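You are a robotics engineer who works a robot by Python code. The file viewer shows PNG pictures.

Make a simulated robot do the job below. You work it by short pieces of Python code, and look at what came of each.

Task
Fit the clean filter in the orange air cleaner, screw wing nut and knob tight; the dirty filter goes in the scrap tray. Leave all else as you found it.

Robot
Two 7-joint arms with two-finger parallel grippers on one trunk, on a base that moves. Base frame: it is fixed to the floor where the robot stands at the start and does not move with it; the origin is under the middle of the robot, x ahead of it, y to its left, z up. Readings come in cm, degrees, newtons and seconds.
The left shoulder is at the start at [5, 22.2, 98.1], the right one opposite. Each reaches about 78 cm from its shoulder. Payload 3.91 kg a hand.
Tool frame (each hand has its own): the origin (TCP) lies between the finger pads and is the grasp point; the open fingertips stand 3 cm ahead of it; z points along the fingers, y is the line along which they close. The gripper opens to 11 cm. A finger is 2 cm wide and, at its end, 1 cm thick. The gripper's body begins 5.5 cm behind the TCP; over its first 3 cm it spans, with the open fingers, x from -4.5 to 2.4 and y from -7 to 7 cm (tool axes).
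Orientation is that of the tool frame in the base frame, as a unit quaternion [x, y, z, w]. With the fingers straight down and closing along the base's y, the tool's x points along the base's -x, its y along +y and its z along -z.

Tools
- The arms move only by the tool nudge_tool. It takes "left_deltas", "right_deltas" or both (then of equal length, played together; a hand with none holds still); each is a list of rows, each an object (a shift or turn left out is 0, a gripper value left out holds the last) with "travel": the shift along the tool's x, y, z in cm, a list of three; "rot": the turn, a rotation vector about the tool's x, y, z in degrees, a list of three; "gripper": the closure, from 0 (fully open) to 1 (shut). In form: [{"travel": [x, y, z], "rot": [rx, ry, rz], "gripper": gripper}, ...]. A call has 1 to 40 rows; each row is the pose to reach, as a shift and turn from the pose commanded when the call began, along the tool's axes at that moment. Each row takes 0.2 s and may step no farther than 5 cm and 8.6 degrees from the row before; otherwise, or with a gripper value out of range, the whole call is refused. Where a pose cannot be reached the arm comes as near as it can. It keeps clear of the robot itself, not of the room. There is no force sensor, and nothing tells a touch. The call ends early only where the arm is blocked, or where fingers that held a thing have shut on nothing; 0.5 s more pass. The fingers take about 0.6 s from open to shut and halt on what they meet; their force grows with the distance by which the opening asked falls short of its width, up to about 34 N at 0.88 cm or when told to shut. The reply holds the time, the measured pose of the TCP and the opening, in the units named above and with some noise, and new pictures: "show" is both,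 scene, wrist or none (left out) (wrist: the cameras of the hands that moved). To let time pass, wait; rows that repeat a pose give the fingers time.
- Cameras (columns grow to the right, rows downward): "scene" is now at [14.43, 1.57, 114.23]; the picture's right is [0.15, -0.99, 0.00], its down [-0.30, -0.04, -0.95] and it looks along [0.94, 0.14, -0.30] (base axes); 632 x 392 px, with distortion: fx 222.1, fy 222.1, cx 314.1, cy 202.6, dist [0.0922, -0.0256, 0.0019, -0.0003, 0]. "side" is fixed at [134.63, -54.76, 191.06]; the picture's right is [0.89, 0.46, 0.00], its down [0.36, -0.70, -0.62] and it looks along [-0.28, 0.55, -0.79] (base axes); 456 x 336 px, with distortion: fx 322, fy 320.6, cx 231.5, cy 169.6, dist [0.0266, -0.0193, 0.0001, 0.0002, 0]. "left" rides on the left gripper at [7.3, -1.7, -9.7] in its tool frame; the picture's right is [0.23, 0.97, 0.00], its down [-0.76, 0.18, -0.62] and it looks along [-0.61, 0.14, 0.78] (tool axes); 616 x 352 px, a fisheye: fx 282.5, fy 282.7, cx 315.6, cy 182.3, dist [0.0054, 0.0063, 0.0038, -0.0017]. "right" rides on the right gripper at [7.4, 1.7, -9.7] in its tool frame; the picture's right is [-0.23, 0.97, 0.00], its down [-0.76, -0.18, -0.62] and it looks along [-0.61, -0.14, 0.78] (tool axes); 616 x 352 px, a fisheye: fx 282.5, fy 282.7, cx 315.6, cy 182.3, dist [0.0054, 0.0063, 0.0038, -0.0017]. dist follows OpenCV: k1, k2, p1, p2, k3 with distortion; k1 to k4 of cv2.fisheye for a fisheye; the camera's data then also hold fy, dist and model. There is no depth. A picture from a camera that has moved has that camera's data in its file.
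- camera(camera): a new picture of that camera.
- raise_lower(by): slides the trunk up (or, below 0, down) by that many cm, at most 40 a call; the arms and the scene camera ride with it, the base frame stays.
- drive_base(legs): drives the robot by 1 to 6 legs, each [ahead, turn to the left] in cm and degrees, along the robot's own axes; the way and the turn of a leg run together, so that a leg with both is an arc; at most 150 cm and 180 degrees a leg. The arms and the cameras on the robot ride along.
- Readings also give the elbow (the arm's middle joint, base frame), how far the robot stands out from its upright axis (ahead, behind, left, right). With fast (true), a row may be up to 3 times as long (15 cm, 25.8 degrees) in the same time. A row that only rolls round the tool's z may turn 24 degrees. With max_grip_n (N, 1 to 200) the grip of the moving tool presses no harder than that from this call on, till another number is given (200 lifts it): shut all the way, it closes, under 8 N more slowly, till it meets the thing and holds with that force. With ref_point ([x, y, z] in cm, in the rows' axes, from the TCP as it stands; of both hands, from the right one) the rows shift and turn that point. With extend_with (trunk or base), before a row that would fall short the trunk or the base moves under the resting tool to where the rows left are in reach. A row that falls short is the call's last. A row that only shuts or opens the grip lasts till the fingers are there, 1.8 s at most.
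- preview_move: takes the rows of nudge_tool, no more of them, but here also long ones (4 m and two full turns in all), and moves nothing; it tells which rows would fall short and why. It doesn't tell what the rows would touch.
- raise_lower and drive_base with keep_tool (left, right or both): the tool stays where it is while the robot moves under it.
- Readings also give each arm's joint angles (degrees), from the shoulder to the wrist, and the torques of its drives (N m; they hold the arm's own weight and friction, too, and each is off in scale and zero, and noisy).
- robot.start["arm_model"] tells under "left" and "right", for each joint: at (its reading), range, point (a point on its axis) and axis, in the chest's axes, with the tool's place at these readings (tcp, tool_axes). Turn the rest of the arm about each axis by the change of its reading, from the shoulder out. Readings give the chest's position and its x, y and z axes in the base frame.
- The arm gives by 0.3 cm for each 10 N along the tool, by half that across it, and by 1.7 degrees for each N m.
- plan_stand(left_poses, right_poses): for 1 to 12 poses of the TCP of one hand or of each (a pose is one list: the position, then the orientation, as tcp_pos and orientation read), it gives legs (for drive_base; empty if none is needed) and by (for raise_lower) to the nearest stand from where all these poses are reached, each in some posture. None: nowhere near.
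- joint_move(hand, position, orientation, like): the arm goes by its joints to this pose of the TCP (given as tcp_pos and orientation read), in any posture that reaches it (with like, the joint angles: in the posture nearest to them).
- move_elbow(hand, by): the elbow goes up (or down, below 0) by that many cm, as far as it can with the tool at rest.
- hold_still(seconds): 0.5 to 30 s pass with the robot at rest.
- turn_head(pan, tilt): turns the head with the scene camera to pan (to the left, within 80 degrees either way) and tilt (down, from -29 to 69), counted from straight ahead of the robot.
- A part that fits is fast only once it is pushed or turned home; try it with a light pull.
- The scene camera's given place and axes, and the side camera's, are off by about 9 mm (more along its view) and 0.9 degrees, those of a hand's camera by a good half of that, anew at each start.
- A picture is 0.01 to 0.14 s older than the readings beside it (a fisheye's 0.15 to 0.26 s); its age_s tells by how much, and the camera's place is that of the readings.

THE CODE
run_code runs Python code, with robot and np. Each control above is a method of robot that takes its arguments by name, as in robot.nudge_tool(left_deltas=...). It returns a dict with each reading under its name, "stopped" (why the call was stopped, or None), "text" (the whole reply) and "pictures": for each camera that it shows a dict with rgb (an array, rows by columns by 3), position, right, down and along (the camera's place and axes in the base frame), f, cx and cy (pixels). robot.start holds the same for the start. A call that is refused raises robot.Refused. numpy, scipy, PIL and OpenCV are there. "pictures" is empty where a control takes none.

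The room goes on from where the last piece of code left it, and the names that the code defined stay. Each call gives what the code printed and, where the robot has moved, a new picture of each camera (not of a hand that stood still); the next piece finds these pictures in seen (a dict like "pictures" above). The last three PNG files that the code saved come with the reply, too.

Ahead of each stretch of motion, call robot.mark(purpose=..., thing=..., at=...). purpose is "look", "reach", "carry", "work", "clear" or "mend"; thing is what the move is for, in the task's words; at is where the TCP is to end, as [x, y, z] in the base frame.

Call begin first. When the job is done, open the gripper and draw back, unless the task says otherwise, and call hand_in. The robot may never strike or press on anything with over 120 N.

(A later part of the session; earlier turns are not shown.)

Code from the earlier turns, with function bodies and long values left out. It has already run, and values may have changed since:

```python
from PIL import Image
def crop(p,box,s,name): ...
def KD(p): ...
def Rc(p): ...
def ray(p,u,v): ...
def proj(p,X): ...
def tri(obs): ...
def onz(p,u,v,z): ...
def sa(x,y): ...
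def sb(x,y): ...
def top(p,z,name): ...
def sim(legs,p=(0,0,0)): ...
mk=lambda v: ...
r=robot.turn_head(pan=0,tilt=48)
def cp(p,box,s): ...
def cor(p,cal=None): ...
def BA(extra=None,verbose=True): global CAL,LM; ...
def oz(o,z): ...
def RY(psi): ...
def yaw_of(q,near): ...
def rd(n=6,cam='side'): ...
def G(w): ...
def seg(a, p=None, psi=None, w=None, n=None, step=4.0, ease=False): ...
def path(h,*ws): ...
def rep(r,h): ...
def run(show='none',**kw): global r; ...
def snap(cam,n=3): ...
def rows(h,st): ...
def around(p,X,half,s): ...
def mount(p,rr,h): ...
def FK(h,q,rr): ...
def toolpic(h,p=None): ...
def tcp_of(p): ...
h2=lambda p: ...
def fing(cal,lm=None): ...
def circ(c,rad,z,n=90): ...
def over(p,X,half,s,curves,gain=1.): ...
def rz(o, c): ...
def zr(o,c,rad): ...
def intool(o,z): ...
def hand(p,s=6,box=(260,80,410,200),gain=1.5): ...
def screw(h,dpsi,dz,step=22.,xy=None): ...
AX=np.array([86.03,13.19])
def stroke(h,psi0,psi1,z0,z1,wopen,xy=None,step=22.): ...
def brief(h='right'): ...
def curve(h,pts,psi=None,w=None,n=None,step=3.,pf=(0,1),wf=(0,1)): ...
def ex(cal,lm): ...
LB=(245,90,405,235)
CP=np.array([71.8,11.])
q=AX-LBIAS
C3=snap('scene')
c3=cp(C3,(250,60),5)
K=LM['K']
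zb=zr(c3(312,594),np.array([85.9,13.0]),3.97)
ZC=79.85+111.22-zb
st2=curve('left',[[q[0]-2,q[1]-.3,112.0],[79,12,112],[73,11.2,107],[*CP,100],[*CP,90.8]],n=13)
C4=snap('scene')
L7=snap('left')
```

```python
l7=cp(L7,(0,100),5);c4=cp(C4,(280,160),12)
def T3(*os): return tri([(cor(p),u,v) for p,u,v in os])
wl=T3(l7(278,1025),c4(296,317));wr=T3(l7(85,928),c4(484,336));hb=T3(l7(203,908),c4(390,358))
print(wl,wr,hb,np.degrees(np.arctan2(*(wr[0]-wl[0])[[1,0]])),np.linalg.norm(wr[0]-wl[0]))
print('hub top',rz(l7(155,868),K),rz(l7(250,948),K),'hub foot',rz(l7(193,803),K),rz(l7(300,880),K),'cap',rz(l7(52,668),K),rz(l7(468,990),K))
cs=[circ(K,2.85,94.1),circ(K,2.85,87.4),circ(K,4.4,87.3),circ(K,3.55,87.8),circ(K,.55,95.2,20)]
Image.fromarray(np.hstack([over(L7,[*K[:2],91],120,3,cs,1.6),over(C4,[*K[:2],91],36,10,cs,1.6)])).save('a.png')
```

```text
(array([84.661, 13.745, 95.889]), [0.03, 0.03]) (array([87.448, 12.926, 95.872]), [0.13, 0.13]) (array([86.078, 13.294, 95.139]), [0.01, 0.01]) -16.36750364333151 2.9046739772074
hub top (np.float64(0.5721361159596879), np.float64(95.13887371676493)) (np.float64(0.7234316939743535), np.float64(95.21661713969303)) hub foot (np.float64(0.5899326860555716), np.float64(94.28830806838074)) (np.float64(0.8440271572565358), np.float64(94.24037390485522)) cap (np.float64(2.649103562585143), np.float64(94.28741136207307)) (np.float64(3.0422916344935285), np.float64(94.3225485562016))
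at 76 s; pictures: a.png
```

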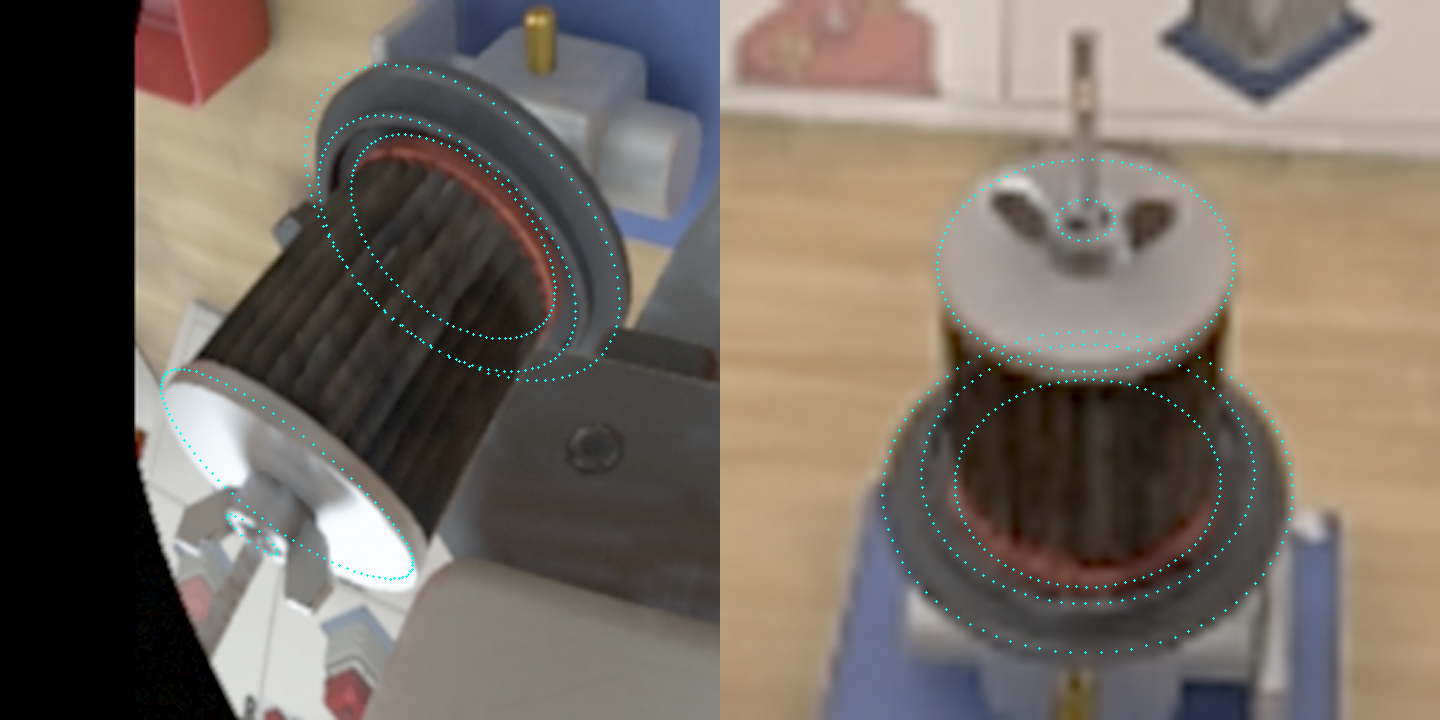

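```python
robot.mark(purpose='clear',thing='orange air cleaner cover',at=[63.5,10,104])
run(left=path('left',dict(w=9.6)));L8=snap('left')
robot.mark(purpose='reach',thing='wing nut',at=[*map(float,AX),97.5])
sl=curve('left',[[*CP,95.5],[68,10.6,101],[63.5,10,104]],n=8,w=8.2,wf=(.6,1))
sr=curve('right',[[97,12.6,106],[*AX,104.2]],psi=-196,w=3.6,n=25)
print(robot.preview_move(right_deltas=rows('right',sr))['text'])
run(left=sl,right=sr);W1=snap('right')
crop(W1,(260,20,400,160),8,'a.png');Image.fromarray(np.hstack([hand(L7,4,LB,1.2),hand(L8,4,LB,1.2)])).save('b.png')
```

```text
left t 76.9 pos [71.85, 10.86, 89.27] err [ 0.05 -0.14 -0.03] psi 78.7 (cmd 79.0) tilt [0.177 0.145] w 9.54 
   q [97.4, 40.8, -108.4, 118.0, -91.5, 75.4, -103.7] tau [10.96, -0.35, 5.17, 0.43, -0.07, -0.09, 0.12] chest [78.12, -28.16, 113.09]
every row is in reach
left t 82.2 pos [63.73, 9.88, 103.86] err [ 0.23 -0.12 -0.14] psi 79.3 (cmd 79.0) tilt [0.015 0.161] w 8.17 
   q [114.7, 59.0, -97.6, 124.0, -72.0, 94.2, -114.8] tau [8.66, -2.3, 4.81, -1.52, 0.04, -0.14, 0.07] chest [78.12, -28.14, 113.14]
right t 82.2 pos [86.22, 13.38, 104.12] err [ 0.19  0.19 -0.08] psi -196.1 (cmd -196.0) tilt [-0.081  0.243] w 3.46 
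   q [126.1, 8.8, -116.7, 89.3, -52.7, 73.8, 161.5] tau [8.45, 2.99, 3.79, -2.17, -0.12, -0.09, 0.12] chest [78.12, -28.14, 113.14]
at 82 s; pictures: scene, right, left, side, a.png, b.png
```

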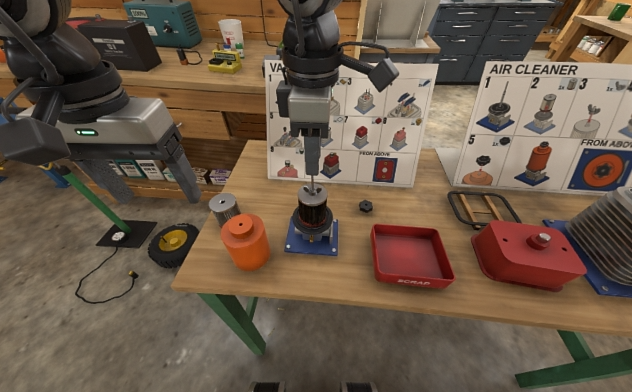

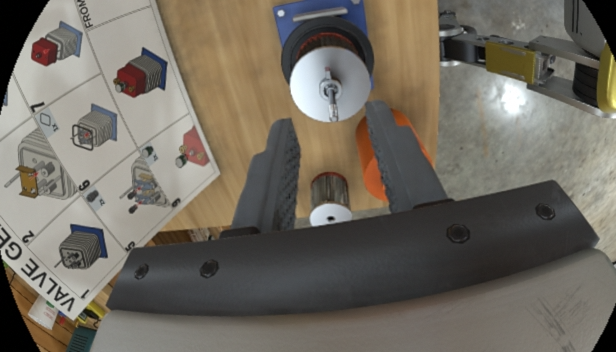

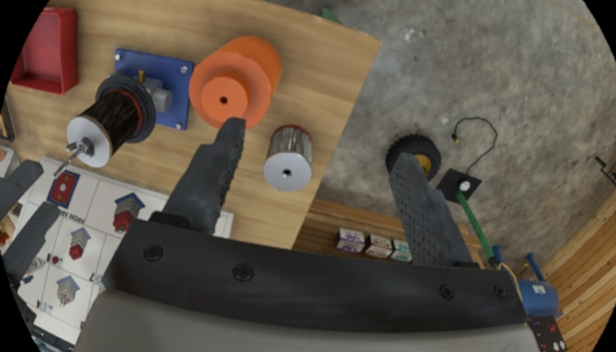

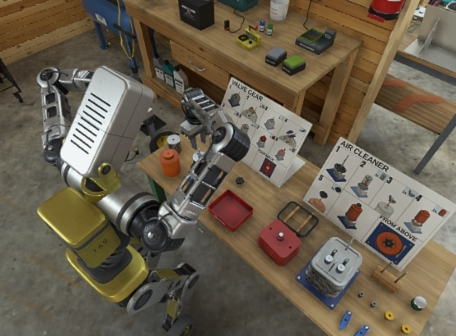

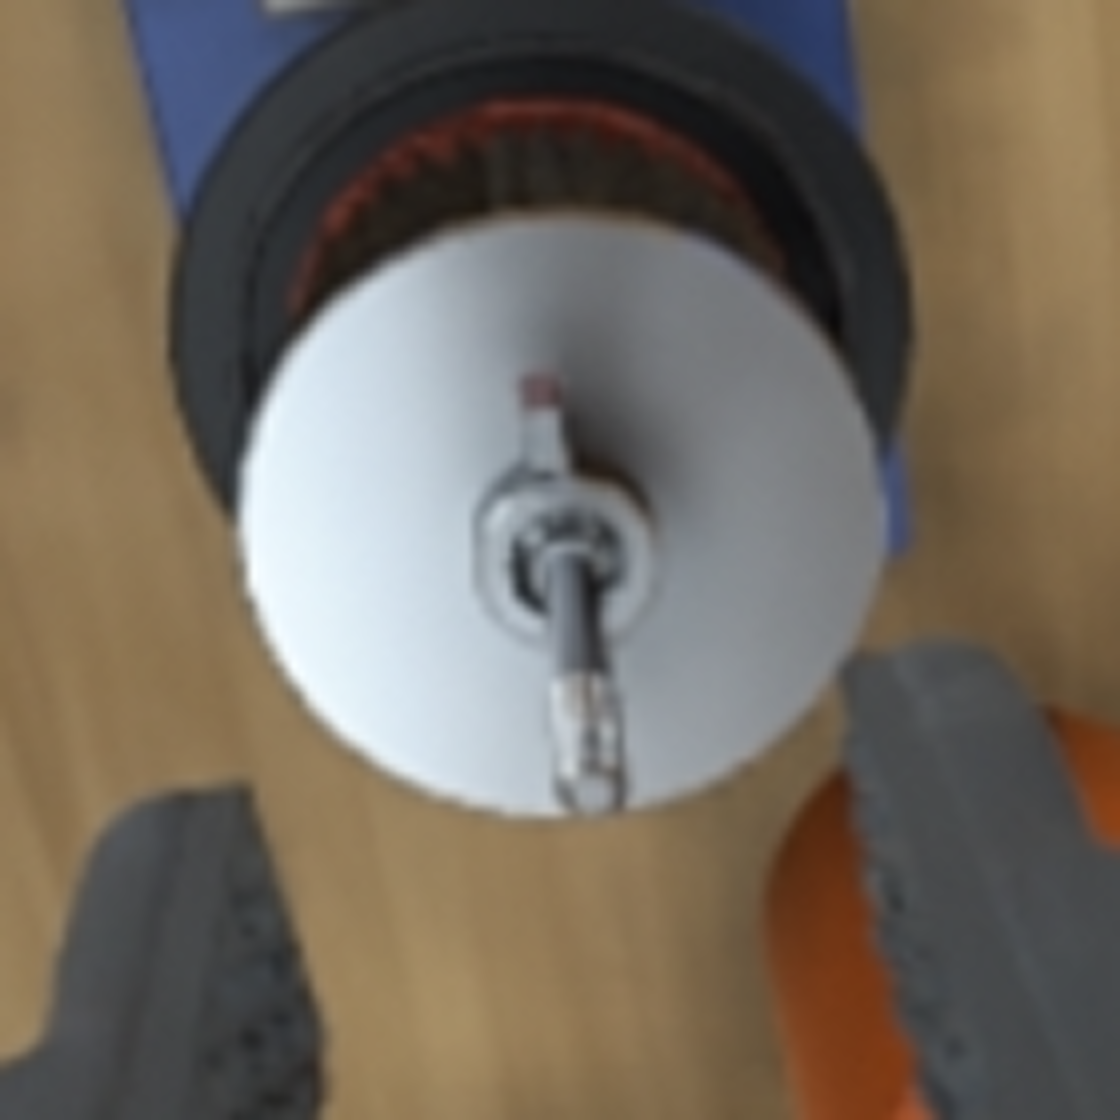

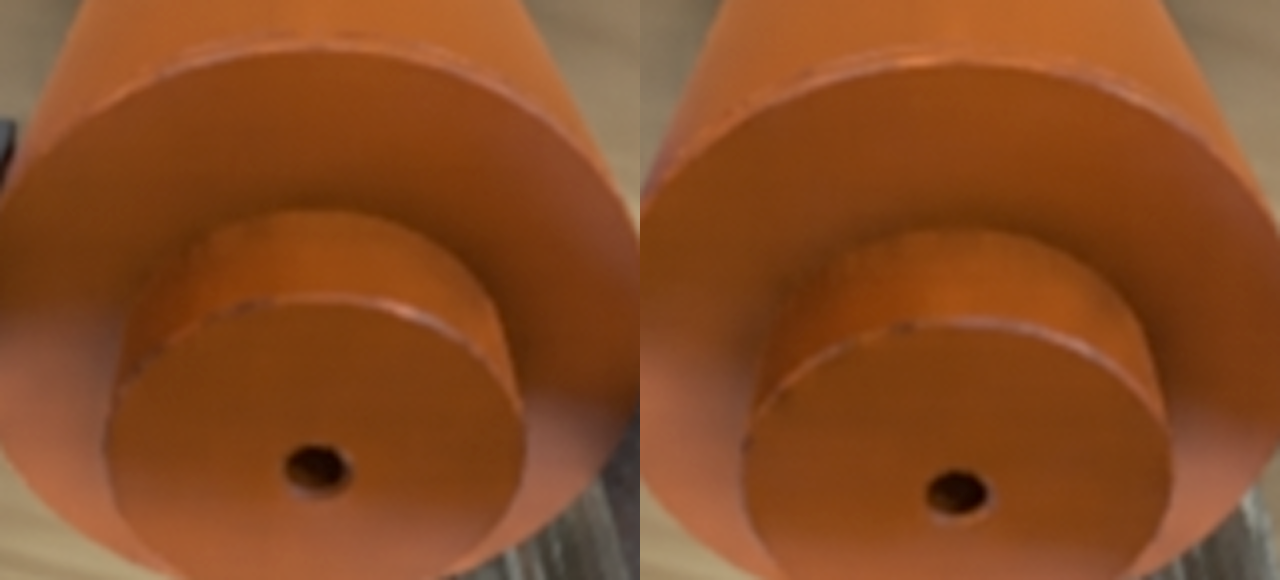

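```python
w1=cp(W1,(260,20),8);X=oz(w1(540,392),95.88);Hh=oz(w1(567,562),95.15);print(X,Hh,np.degrees(np.arctan2(*(X-Hh)[[1,0]])))
AX=np.array([86.05,13.19]);RB=np.array([.09,.05]);RX=AX-RB
run(right=path('right',dict(p=[*RX,98.6],n=3),dict(p=[*RX,97.6],n=2)));W2=snap('right');L9=snap('left')
WB=(280,80,390,220)
Image.fromarray(hand(W2,7,WB,1.1)).save('a.png');crop(L9,(20,100,140,200),8,'b.png')
```

```text
[87.437 12.707 95.88 ] [85.795 13.304 95.15 ] -19.97481808163248
right t 83.6 pos [86.1, 13.29, 97.48] err [ 0.14  0.15 -0.12] psi -196.1 (cmd -196.0) tilt [0.016 0.113] w 3.46 
   q [120.4, 7.2, -121.1, 92.1, -57.8, 65.8, 164.2] tau [8.53, 2.86, 3.72, -1.95, -0.14, -0.08, 0.13] chest [78.12, -28.15, 113.14]
at 84 s; pictures: scene, right, side, a.png, b.png
```

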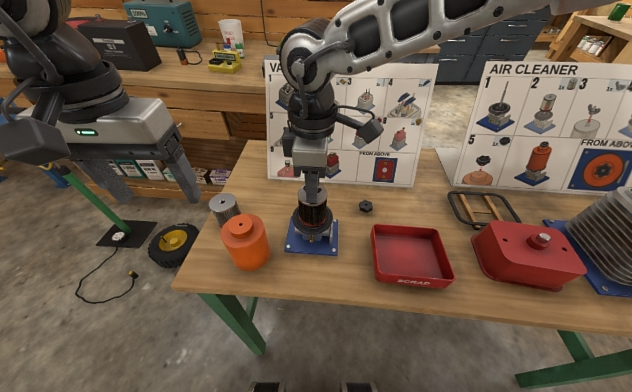

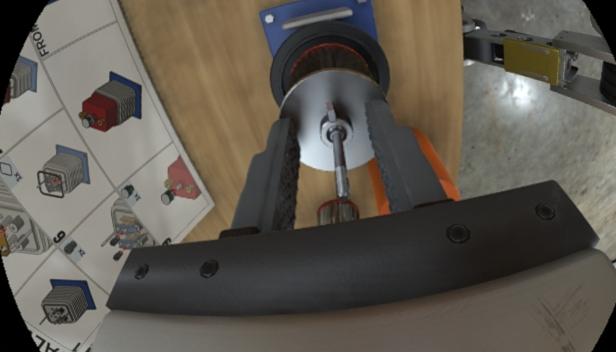

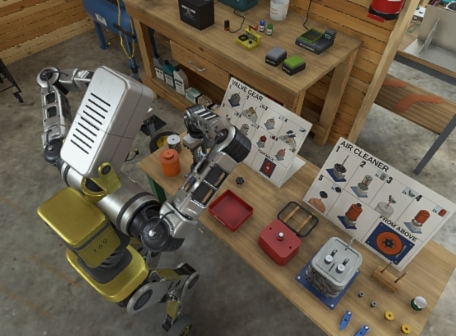

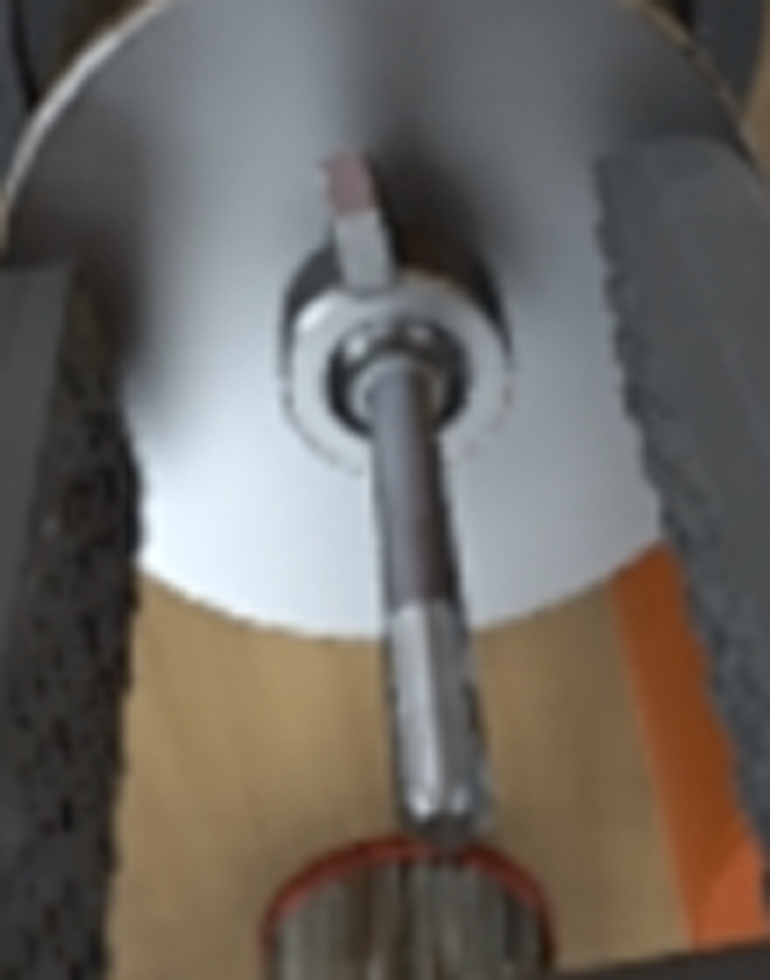

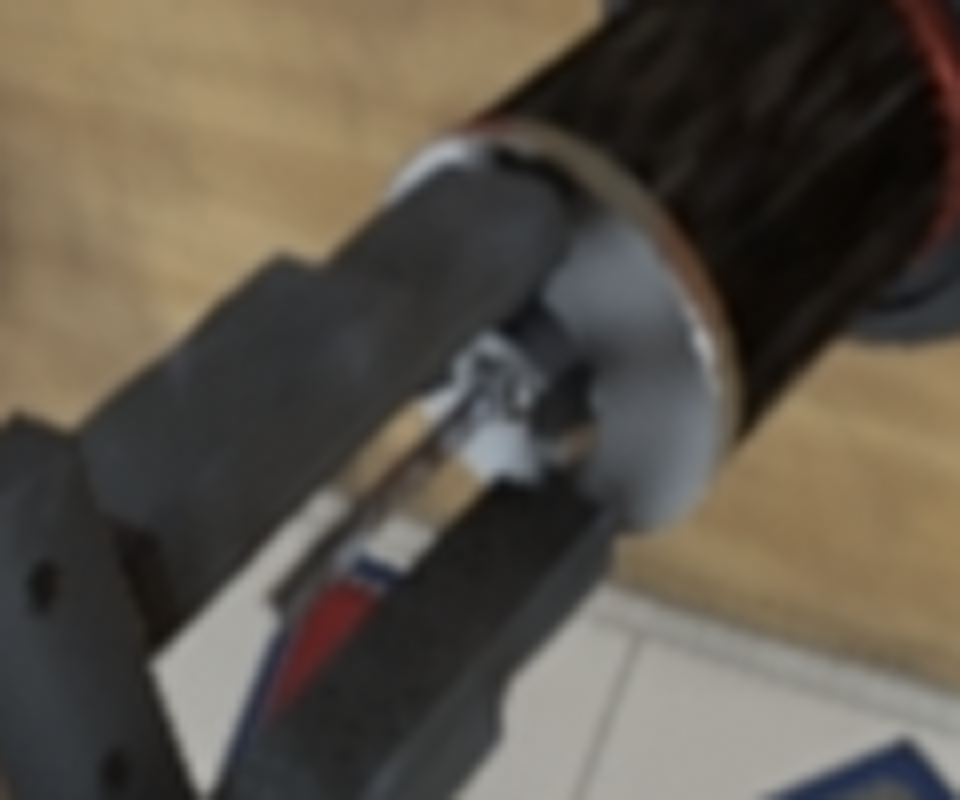

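```python
w2=cp(W2,WB[:2],7);print(intool(w2(397,378),97.5-95.15),intool(w2(443,805),97.5-99.75),intool(w2(352,184),97.5-95.88),tcp_of(W2)[0])
print('hub w',intool(w2(283,385),2.35)-intool(w2(512,368),2.35))
robot.mark(purpose='work',thing='wing nut',at=[*map(float,AX),97.6])
run(right=path('right',dict(w=0)));W3=snap('right')
run(right=path('right',dict(psi=-191,n=1)))
run(right=path('right',dict(psi=-150,n=4)));W4=snap('right')
Image.fromarray(np.hstack([hand(W3,6,WB,1.1),hand(W4,6,WB,1.1)])).save('a.png')
```

```text
[-0.08   0.176  2.35 ] [ 0.151  0.196 -2.25 ] [1.693 0.197 1.62 ] [86.142 13.298 97.493]
hub w [ 0.195 -1.535  0.   ]
right t 84.1 pos [86.15, 13.09, 97.49] err [ 0.19 -0.05 -0.11] psi -196.0 (cmd -196.0) tilt [-0.016 -0.114] w 1.39 
   q [120.5, 7.4, -121.1, 92.3, -57.7, 65.8, 164.1] tau [8.31, 2.59, 3.69, -3.12, -0.65, -0.2, 0.05] chest [78.11, -28.18, 113.14]
right t 84.7 pos [86.11, 13.12, 97.49] err [ 0.15 -0.02 -0.11] psi -191.8 (cmd -191.0) tilt [-0.024 -0.228] w 1.41 
   q [119.9, 7.5, -120.5, 92.0, -58.2, 66.5, 160.1] tau [8.7, 2.94, 3.73, -2.67, -0.85, -0.31, -0.16] chest [78.11, -28.19, 113.14]
right t 85.9 pos [86.17, 13.25, 97.57] err [ 0.21  0.11 -0.03] psi -150.3 (cmd -150.0) tilt [-0.029  0.111] w 1.5 
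   q [115.7, 9.9, -115.0, 92.4, -64.2, 70.6, 121.6] tau [8.0, 1.54, 4.79, -1.24, 0.29, -0.12, -0.07] chest [78.15, -28.13, 113.13]
at 86 s; pictures: scene, right, side, a.png
```

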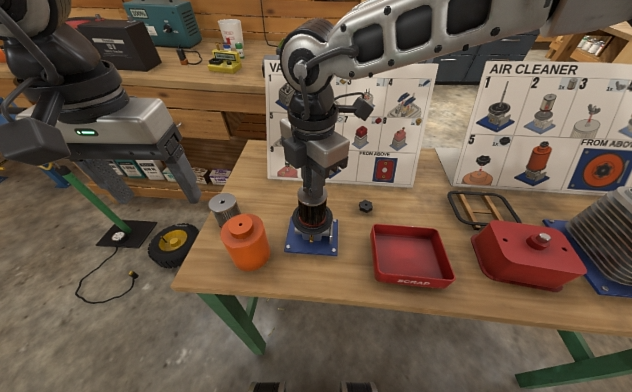

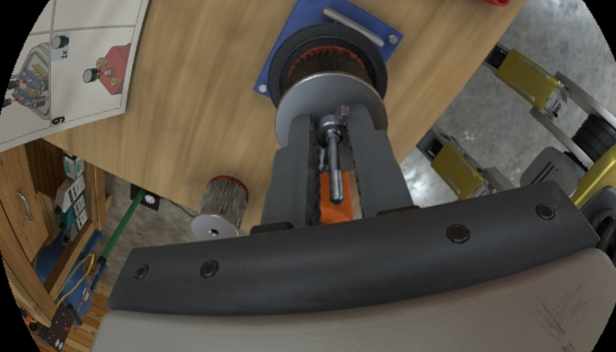

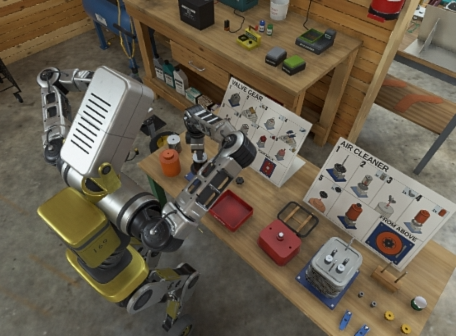

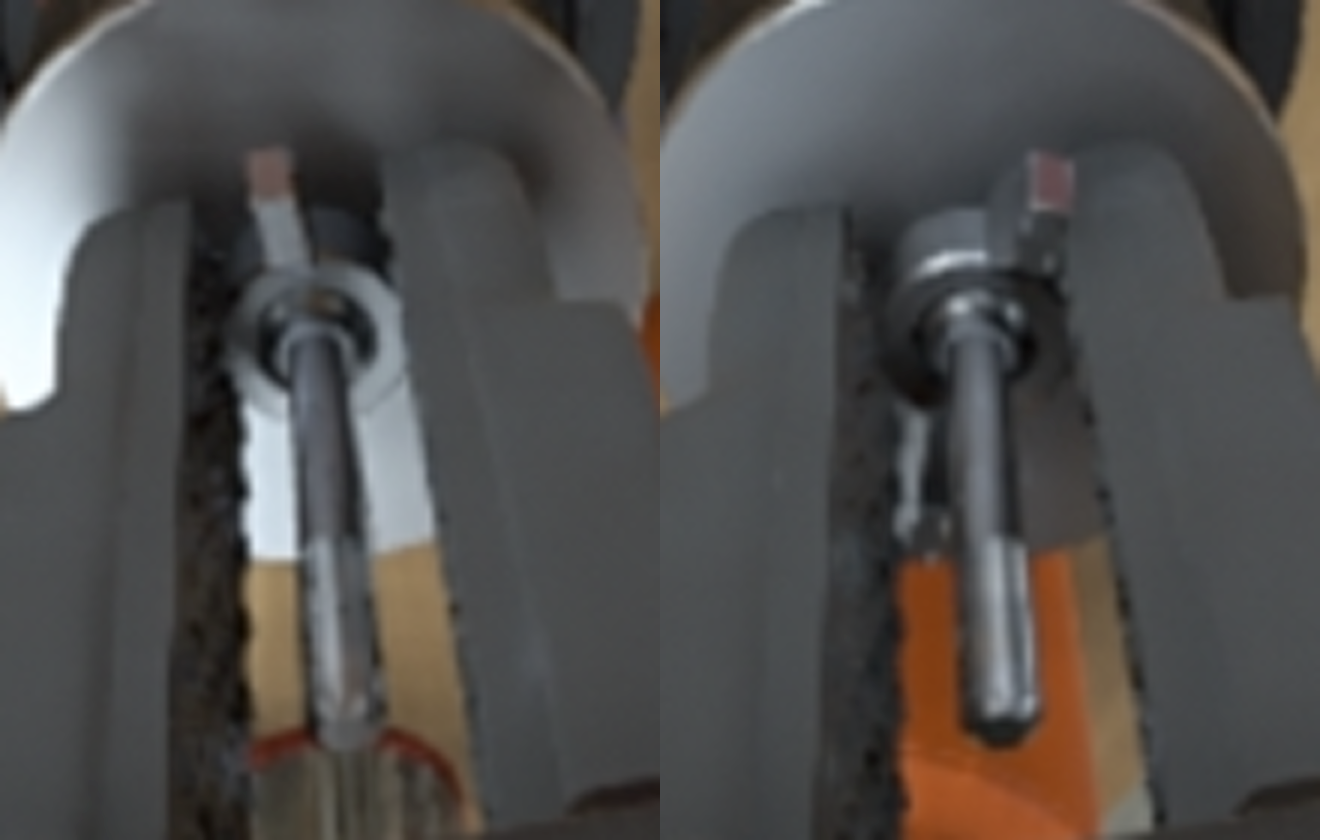

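```python
w4=cp(W4,WB[:2],6);X=intool(w4(1050-660,182),1.68)-intool(w4(975-660,330),2.4);print('lag',np.degrees(np.arctan2(X[1],X[0])))
RX=np.array([85.94,13.15])
run(right=screw('right',286,.3,xy=RX));W5=snap('right');L10=snap('left')
Image.fromarray(np.hstack([hand(W4,6,WB,1.1),hand(W5,6,WB,1.1)])).save('a.png')
```

```text
lag 28.472685607756123
right t 88.9 pos [86.17, 13.07, 97.67] err [ 0.23 -0.08 -0.23] psi 136.1 (cmd 136.0) tilt [ 0.17  -0.192] w 1.49 
   q [98.4, 14.1, -93.7, 92.2, -81.7, 88.4, -159.5] tau [9.97, 2.3, 5.95, -1.31, -0.57, -0.06, 0.07] chest [78.12, -28.15, 113.09]
at 89 s; pictures: scene, right, side, a.png
```

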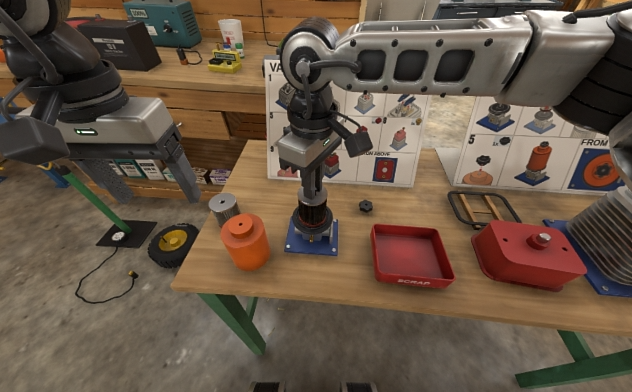

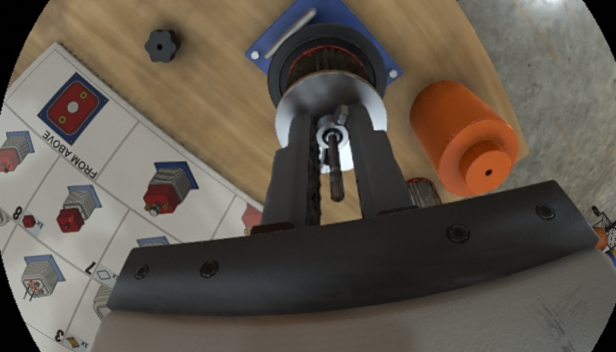

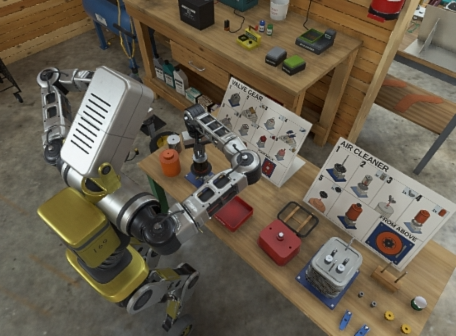

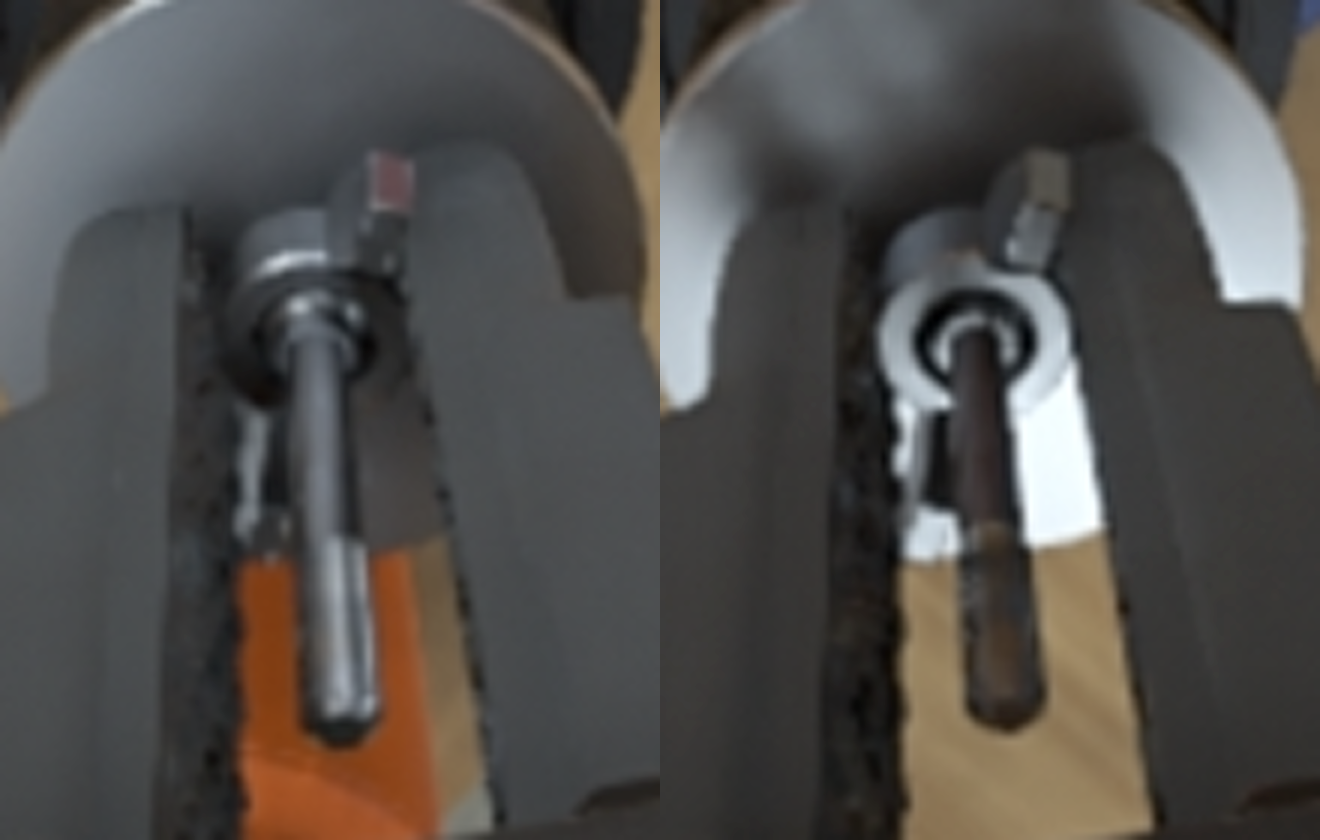

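```python
WT=304;RX=np.array([85.95,13.18]);wd=108.
for i in range(4):
    z0=97.58+.125*WT/360
    s1,s2=stroke('right',wd-180,128,z0,z0+.33,4.9,xy=RX)
    run(right=s1);za=r['right_tcp_pos'][2];B0=snap('right',1)
    if r['stopped'] or abs(r['right_grip_width']-1.42)>.15: break
    run(right=s2);B1=snap('right',1);WT+=128-(wd-180);wd=128
    print('>>',WT,'rise',r['right_tcp_pos'][2]-za)
    if r['stopped'] or r['right_tcp_pos'][2]-za>.2: break
Image.fromarray(np.hstack([hand(B0,6,WB,1.1),hand(B1,6,WB,1.1)])).save('a.png')
```

```text
right t 92.0 pos [86.03, 13.39, 97.62] err [ 0.08   0.21  -0.066] psi -72.2 (cmd -72.0) tilt [-0.228 -0.118] w 1.37 
   q [109.2, 12.0, -107.1, 91.7, -71.0, 77.1, 45.6] tau [8.65, 2.83, 4.47, -1.23, -0.28, 0.06, 0.14] chest [78.1, -28.15, 113.13]
right t 94.5 pos [86.14, 13.05, 97.71] err [ 0.19  -0.13  -0.306] psi 127.9 (cmd 128.0) tilt [ 0.105 -0.306] w 1.37 
   q [98.9, 14.2, -93.9, 92.3, -81.3, 88.2, -151.4] tau [10.49, 1.71, 6.44, -1.08, -0.59, -0.29, 0.04] chest [78.01, -28.22, 113.1]
>> 504.0 rise 0.0899999999999892
right t 97.4 pos [85.91, 13.22, 97.73] err [-0.04   0.04  -0.025] psi -52.1 (cmd -52.0) tilt [-0.05  -0.103] w 1.37 
   q [107.3, 12.6, -104.6, 91.8, -72.9, 79.2, 26.4] tau [8.51, 2.97, 4.54, -1.84, -0.47, 0.08, 0.12] chest [78.04, -28.21, 113.18]
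right t 99.6 pos [86.06, 13.11, 97.7] err [ 0.11  -0.07  -0.385] psi 127.9 (cmd 128.0) tilt [ 0.364 -0.561] w 1.37 
   q [98.4, 13.8, -93.3, 91.7, -81.5, 89.0, -151.6] tau [10.35, 1.61, 6.16, -1.75, -0.79, -0.26, 0.02] chest [78.08, -28.22, 113.07]
>> 684.0 rise -0.030000000000001137
right t 102.8 pos [86.04, 13.12, 97.73] err [ 0.09  -0.06  -0.087] psi -52.2 (cmd -52.0) tilt [ 0.206 -0.101] w 1.37 
   q [107.3, 12.7, -104.1, 92.1, -73.2, 79.9, 26.8] tau [8.52, 1.6, 4.84, -1.62, -0.37, -0.24, 0.09] chest [78.07, -28.22, 113.07]
right t 105.0 pos [86.01, 13.22, 97.79] err [ 0.06   0.04  -0.357] psi 128.2 (cmd 128.0) tilt [-0.05  -0.103] w 1.37 
   q [99.0, 14.1, -93.9, 92.0, -81.1, 88.0, -151.9] tau [10.23, 3.26, 5.79, -1.38, -0.78, 0.15, 0.03] chest [78.04, -28.19, 113.04]
>> 864.0 rise 0.060000000000002274
right t 108.2 pos [86.0, 13.22, 97.8] err [ 0.05  0.04 -0.08] psi -52.0 (cmd -52.0) tilt [-0.103  0.05 ] w 1.37 
   q [107.7, 12.7, -104.5, 92.1, -72.8, 79.2, 26.4] tau [8.82, 2.42, 4.37, -1.79, -0.58, 0.16, 0.07] chest [77.83, -28.32, 113.02]
right t 110.6 pos [85.98, 13.01, 97.88] err [ 0.03 -0.17 -0.33] psi 128.0 (cmd 128.0) tilt [-0.05  -0.103] w 1.37 
   q [98.9, 14.2, -93.4, 92.5, -81.5, 88.4, -151.3] tau [10.94, 1.94, 6.07, -0.91, -0.21, 0.06, 0.03] chest [78.06, -28.12, 113.01]
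>> 1044.0 rise 0.0799999999999983
at 111 s; pictures: scene, right, side, a.png
```

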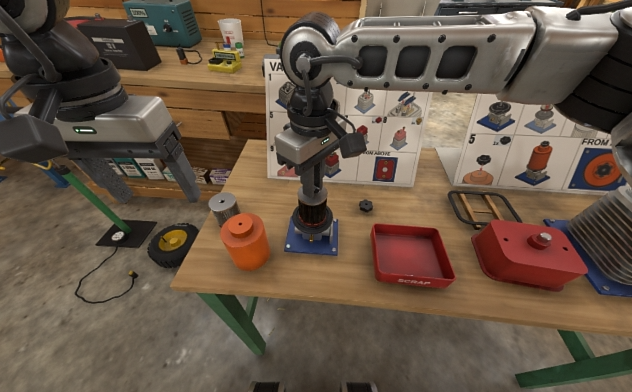

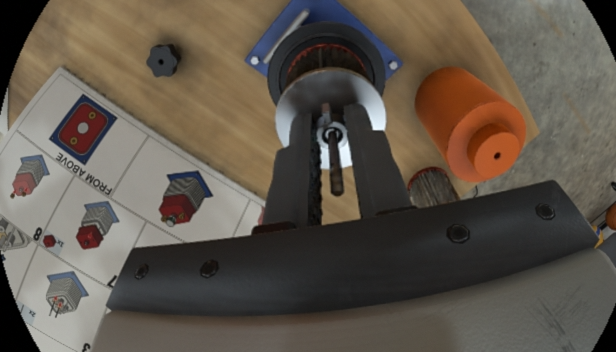

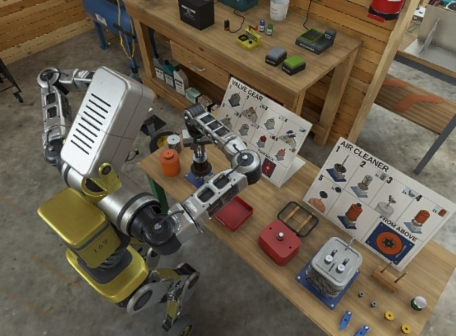

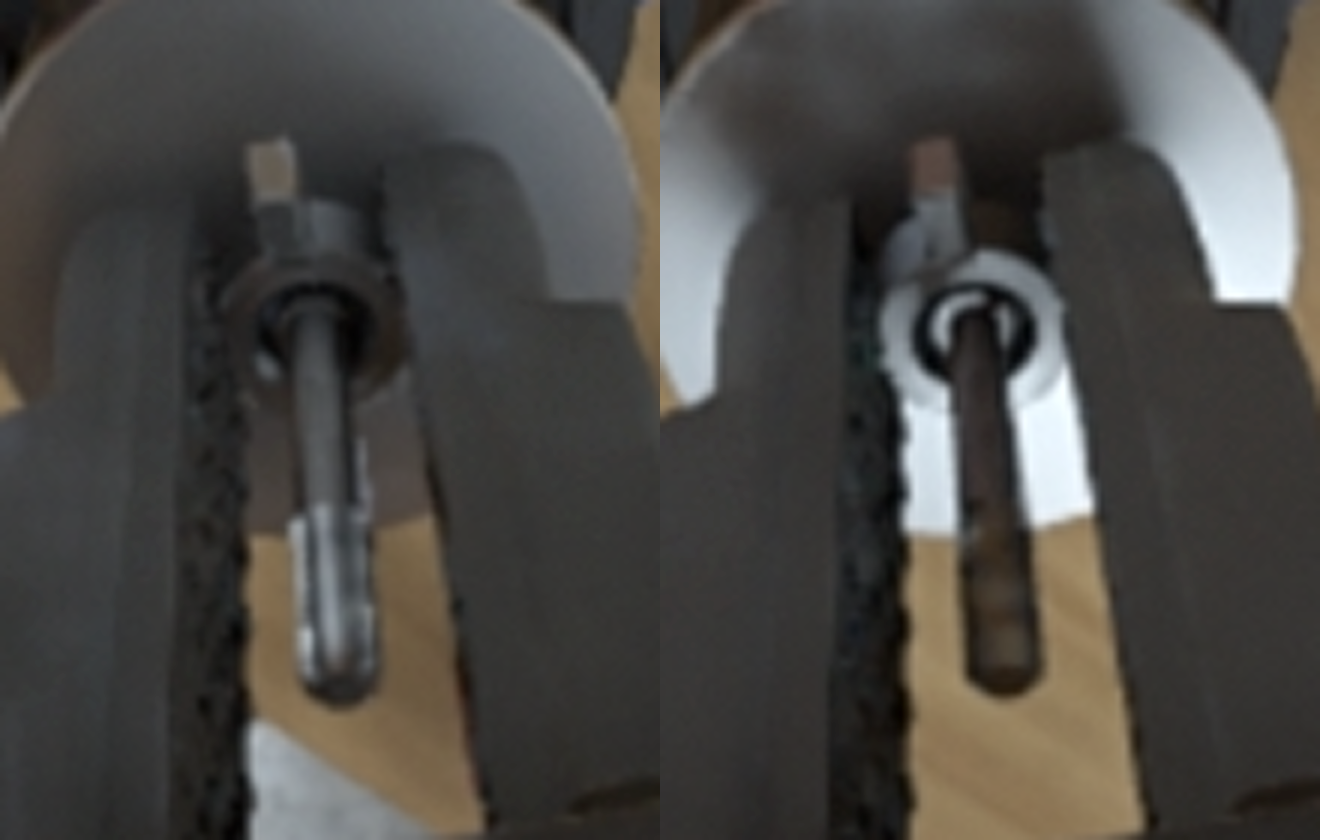

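```python
for i in range(4):
    z0=97.55+.11*WT/360
    s1,s2=stroke('right',wd-180,128,z0,z0+.33,4.9,xy=RX)
    run(right=s1);za=r['right_tcp_pos'][2];B0=snap('right',1)
    if r['stopped'] or abs(r['right_grip_width']-1.42)>.15: break
    run(right=s2);B1=snap('right',1);WT+=128-(wd-180);wd=128
    print('>>',WT,'rise',r['right_tcp_pos'][2]-za)
    if r['stopped'] or r['right_tcp_pos'][2]-za>.18 or r['right_joint torques'][0]+r['right_joint torques'][2]<14.4: break
Image.fromarray(np.hstack([hand(B0,6,WB,1.1),hand(B1,6,WB,1.1)])).save('a.png')
```

```text
right t 113.7 pos [86.06, 13.21, 97.8] err [ 0.11   0.03  -0.069] psi -52.2 (cmd -52.0) tilt [-0.05  -0.103] w 1.37 
   q [107.8, 12.6, -104.6, 91.9, -72.5, 79.5, 26.4] tau [8.39, 2.56, 4.48, -1.5, -0.32, 0.02, 0.08] chest [78.05, -28.17, 113.13]
right t 116.0 pos [86.05, 13.28, 98.11] err [ 0.1    0.1   -0.089] psi 128.0 (cmd 128.0) tilt [ 0.206 -0.1  ] w 1.37 
   q [99.0, 13.9, -93.4, 91.8, -81.3, 88.8, -151.7] tau [8.52, 1.93, 4.92, -0.85, -0.09, 0.0, 0.11] chest [78.04, -28.29, 113.01]
>> 1224.0 rise 0.3100000000000023
at 116 s; pictures: scene, side, a.png
```

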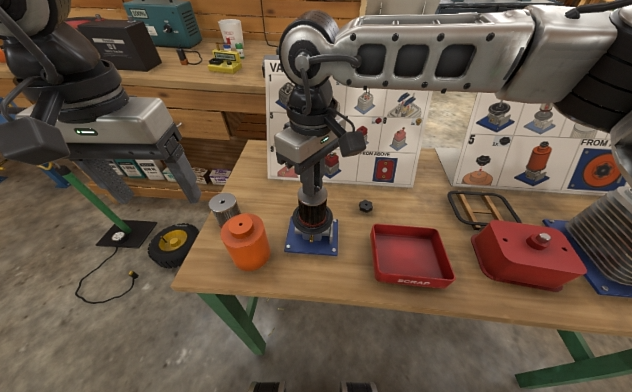

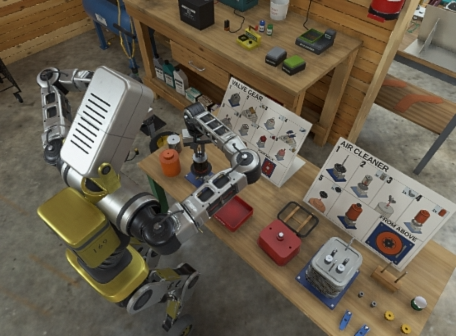

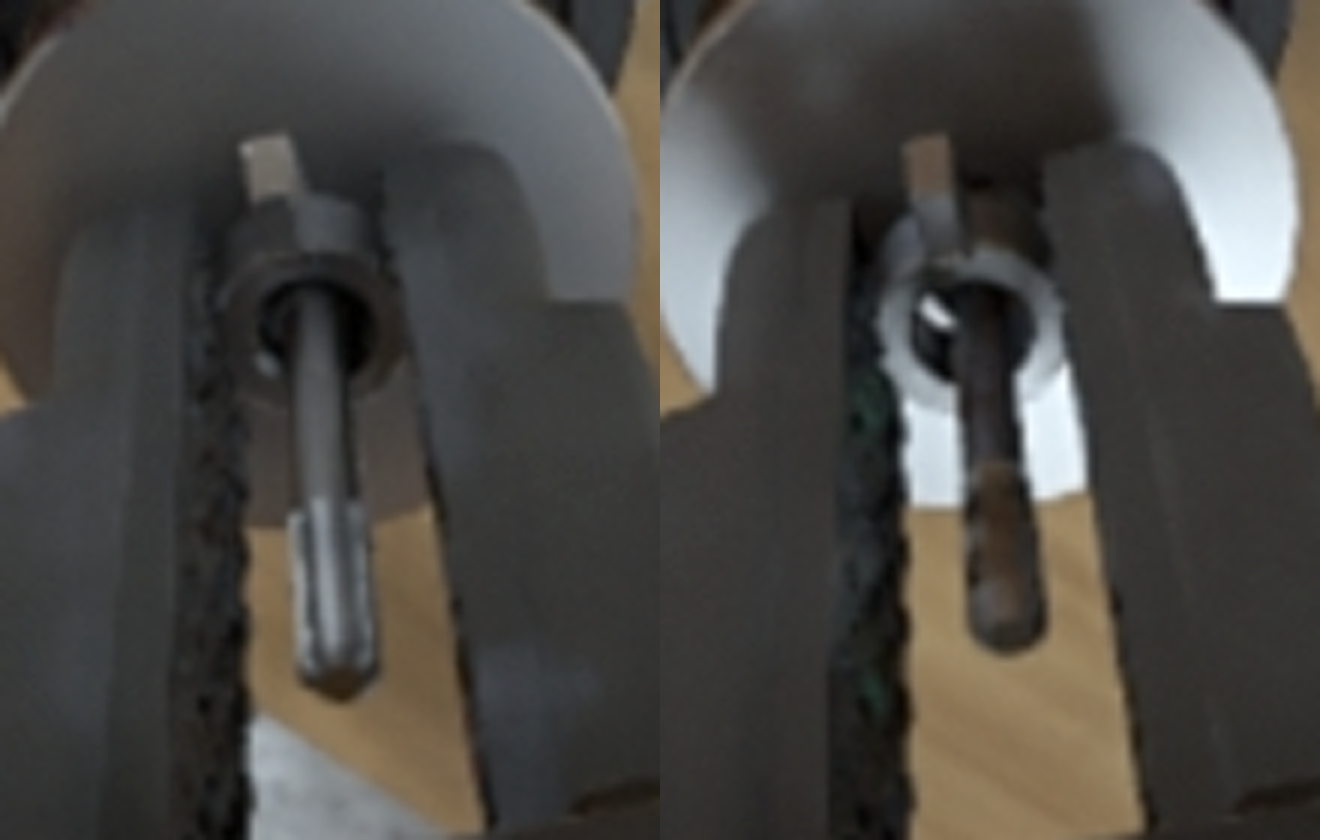

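```python
WREF=B0;WREF1=B1
robot.mark(purpose='carry',thing='wing nut',at=[125,6,106])
run(right=path('right',dict(p=[RX[0],RX[1]-.05,104.2],n=7)));W6=snap('right');L11=snap('left');C5=snap('scene')
Image.fromarray(np.hstack([hand(WREF1,6,WB,1.1),hand(W6,6,WB,1.1)])).save('a.png');crop(L11,(0,110,120,220),8,'b.png');crop(C5,(280,140,345,220),11,'c.png')
```

```text
right t 117.9 pos [85.96, 13.16, 104.28] err [0.01 0.03 0.08] psi 127.9 (cmd 128.0) tilt [ 0.156 -0.203] w 1.37 
   q [104.2, 13.2, -88.8, 88.8, -76.1, 94.9, -152.7] tau [8.58, 1.06, 4.75, -1.05, -0.11, -0.05, 0.14] chest [78.05, -28.29, 113.0]
at 118 s; pictures: scene, right, side, a.png, b.png, c.png
```

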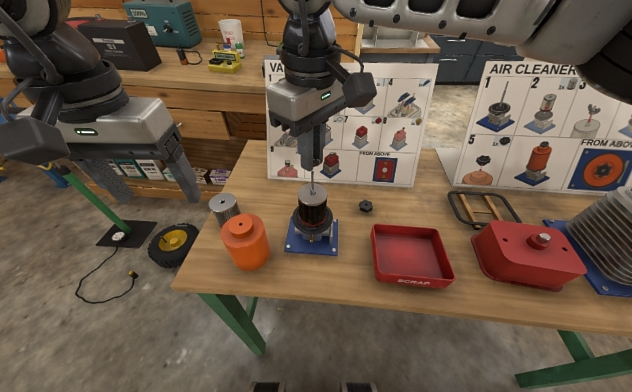

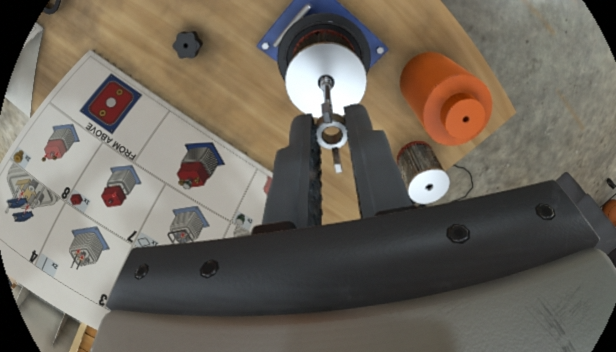

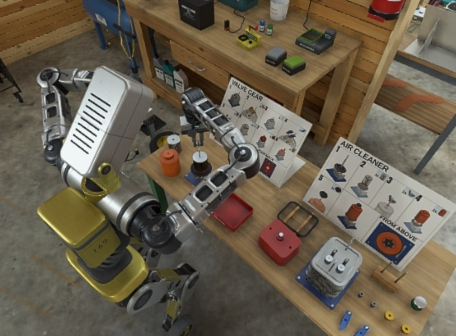

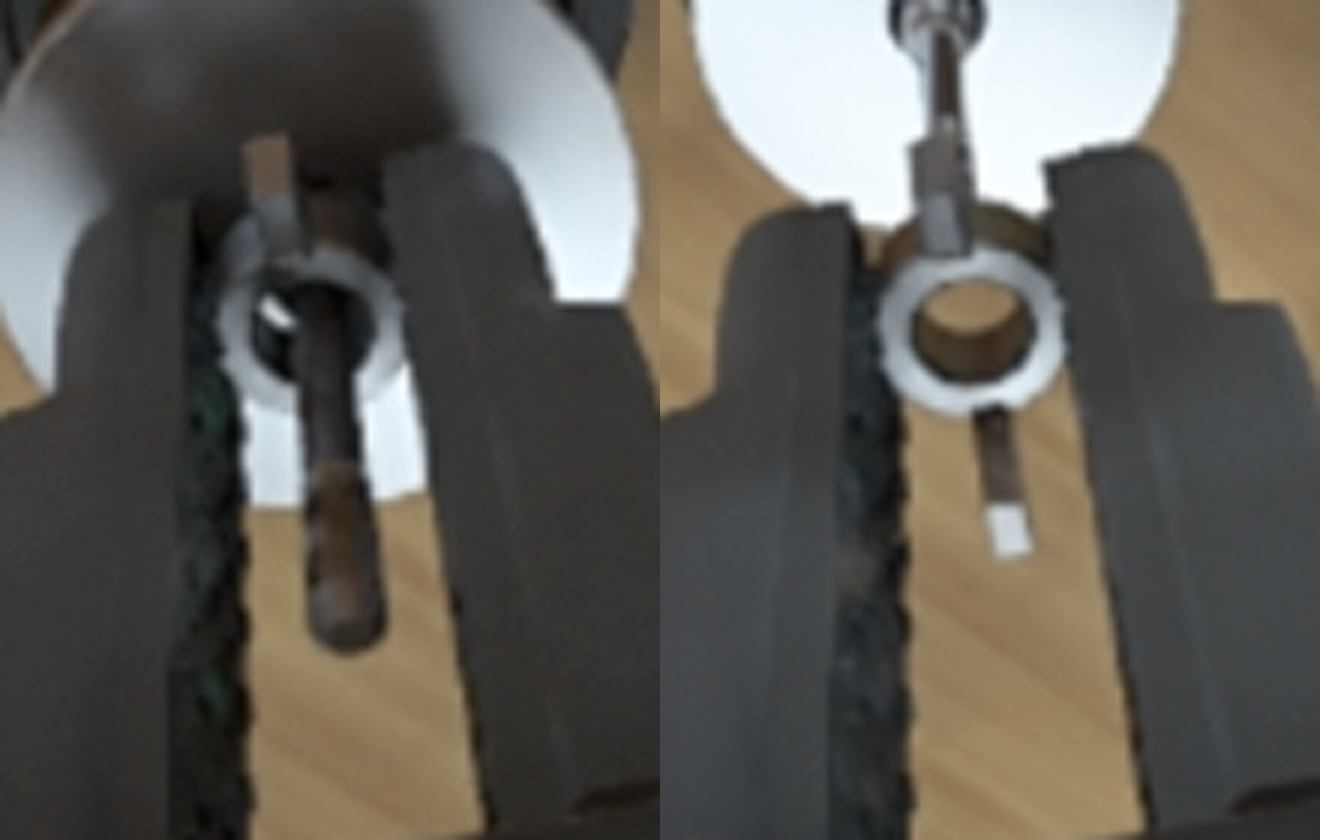

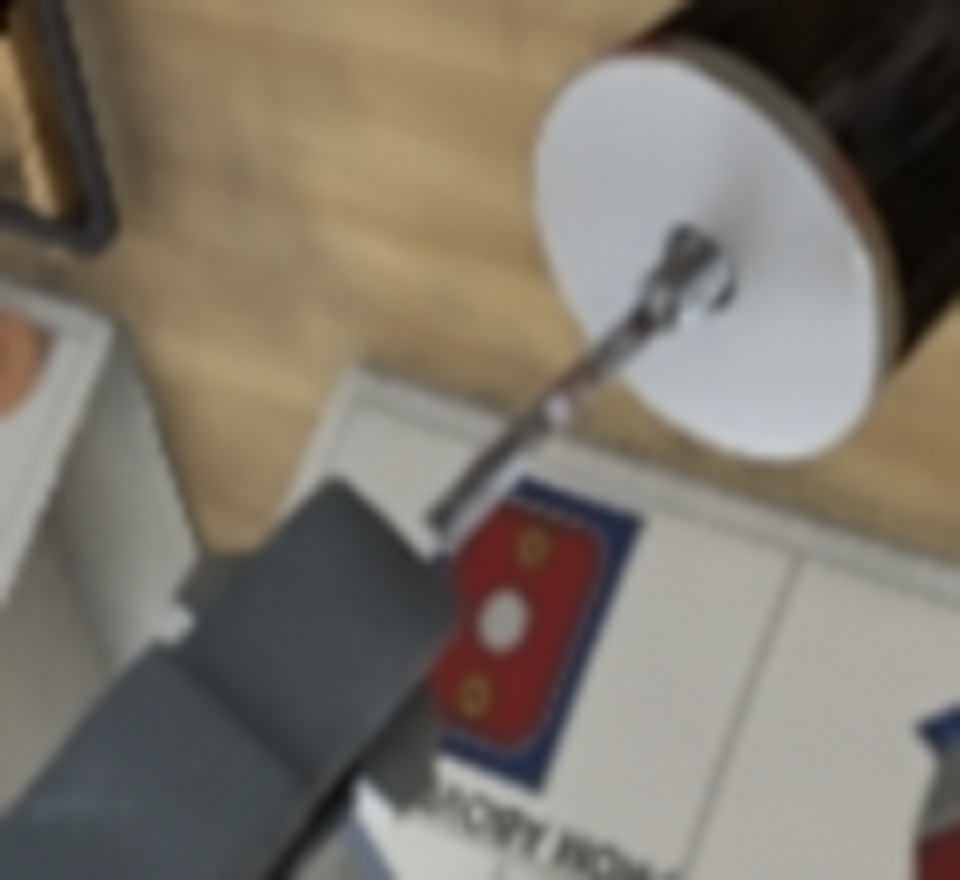

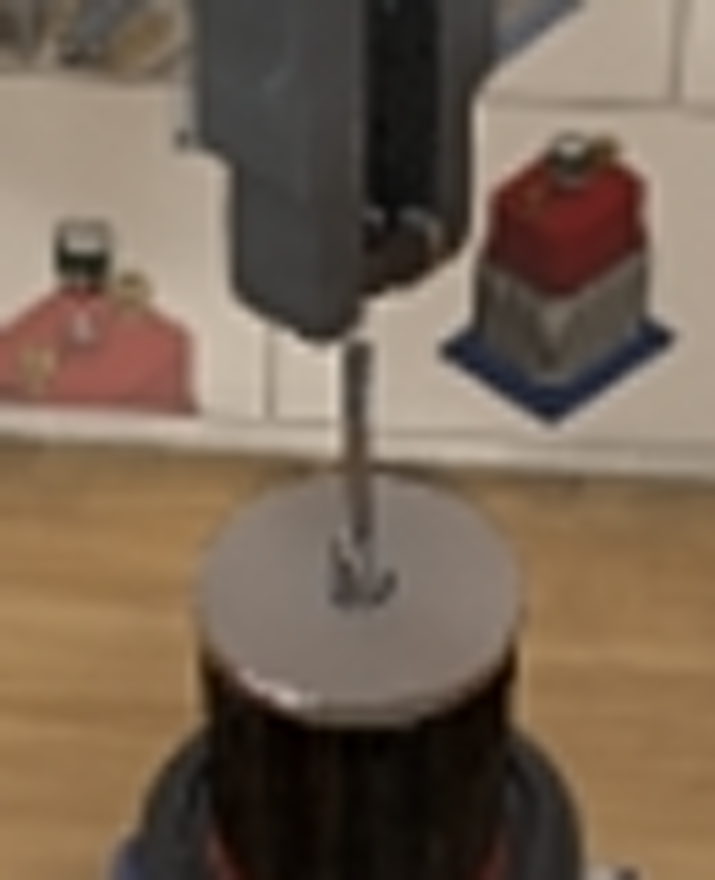

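```python
LX=AX-[.15,-.05]
robot.mark(purpose='reach',thing='dirty filter',at=[*map(float,AX),95.4])
sr=curve('right',[[92,12.2,105.5],[125,6,106]],n=13)
sl=path('left',dict(n=3))+curve('left',[[76,11.8,106.2],[84.5,13,105.5],[*LX,102]],n=10)
print(robot.preview_move(right_deltas=rows('right',sr),left_deltas=rows('left',sl))['text'])
```

```text
Traceback (most recent call last):
  File "code36", line 6, in <module>
    print(robot.preview_move(right_deltas=rows('right',sr),left_deltas=rows('left',sl))['text'])
          ~~~~~~~~~~~~~~~~~~^^^^^^^^^^^^^^^^^^^^^^^^^^^^^^^^^^^^^^^^^^^^^^^^^^^^^^^^^^^
Refused: give rows for one hand, or as many for the one as for the other
at 118 s; pictures: none, as the robot has not moved
```

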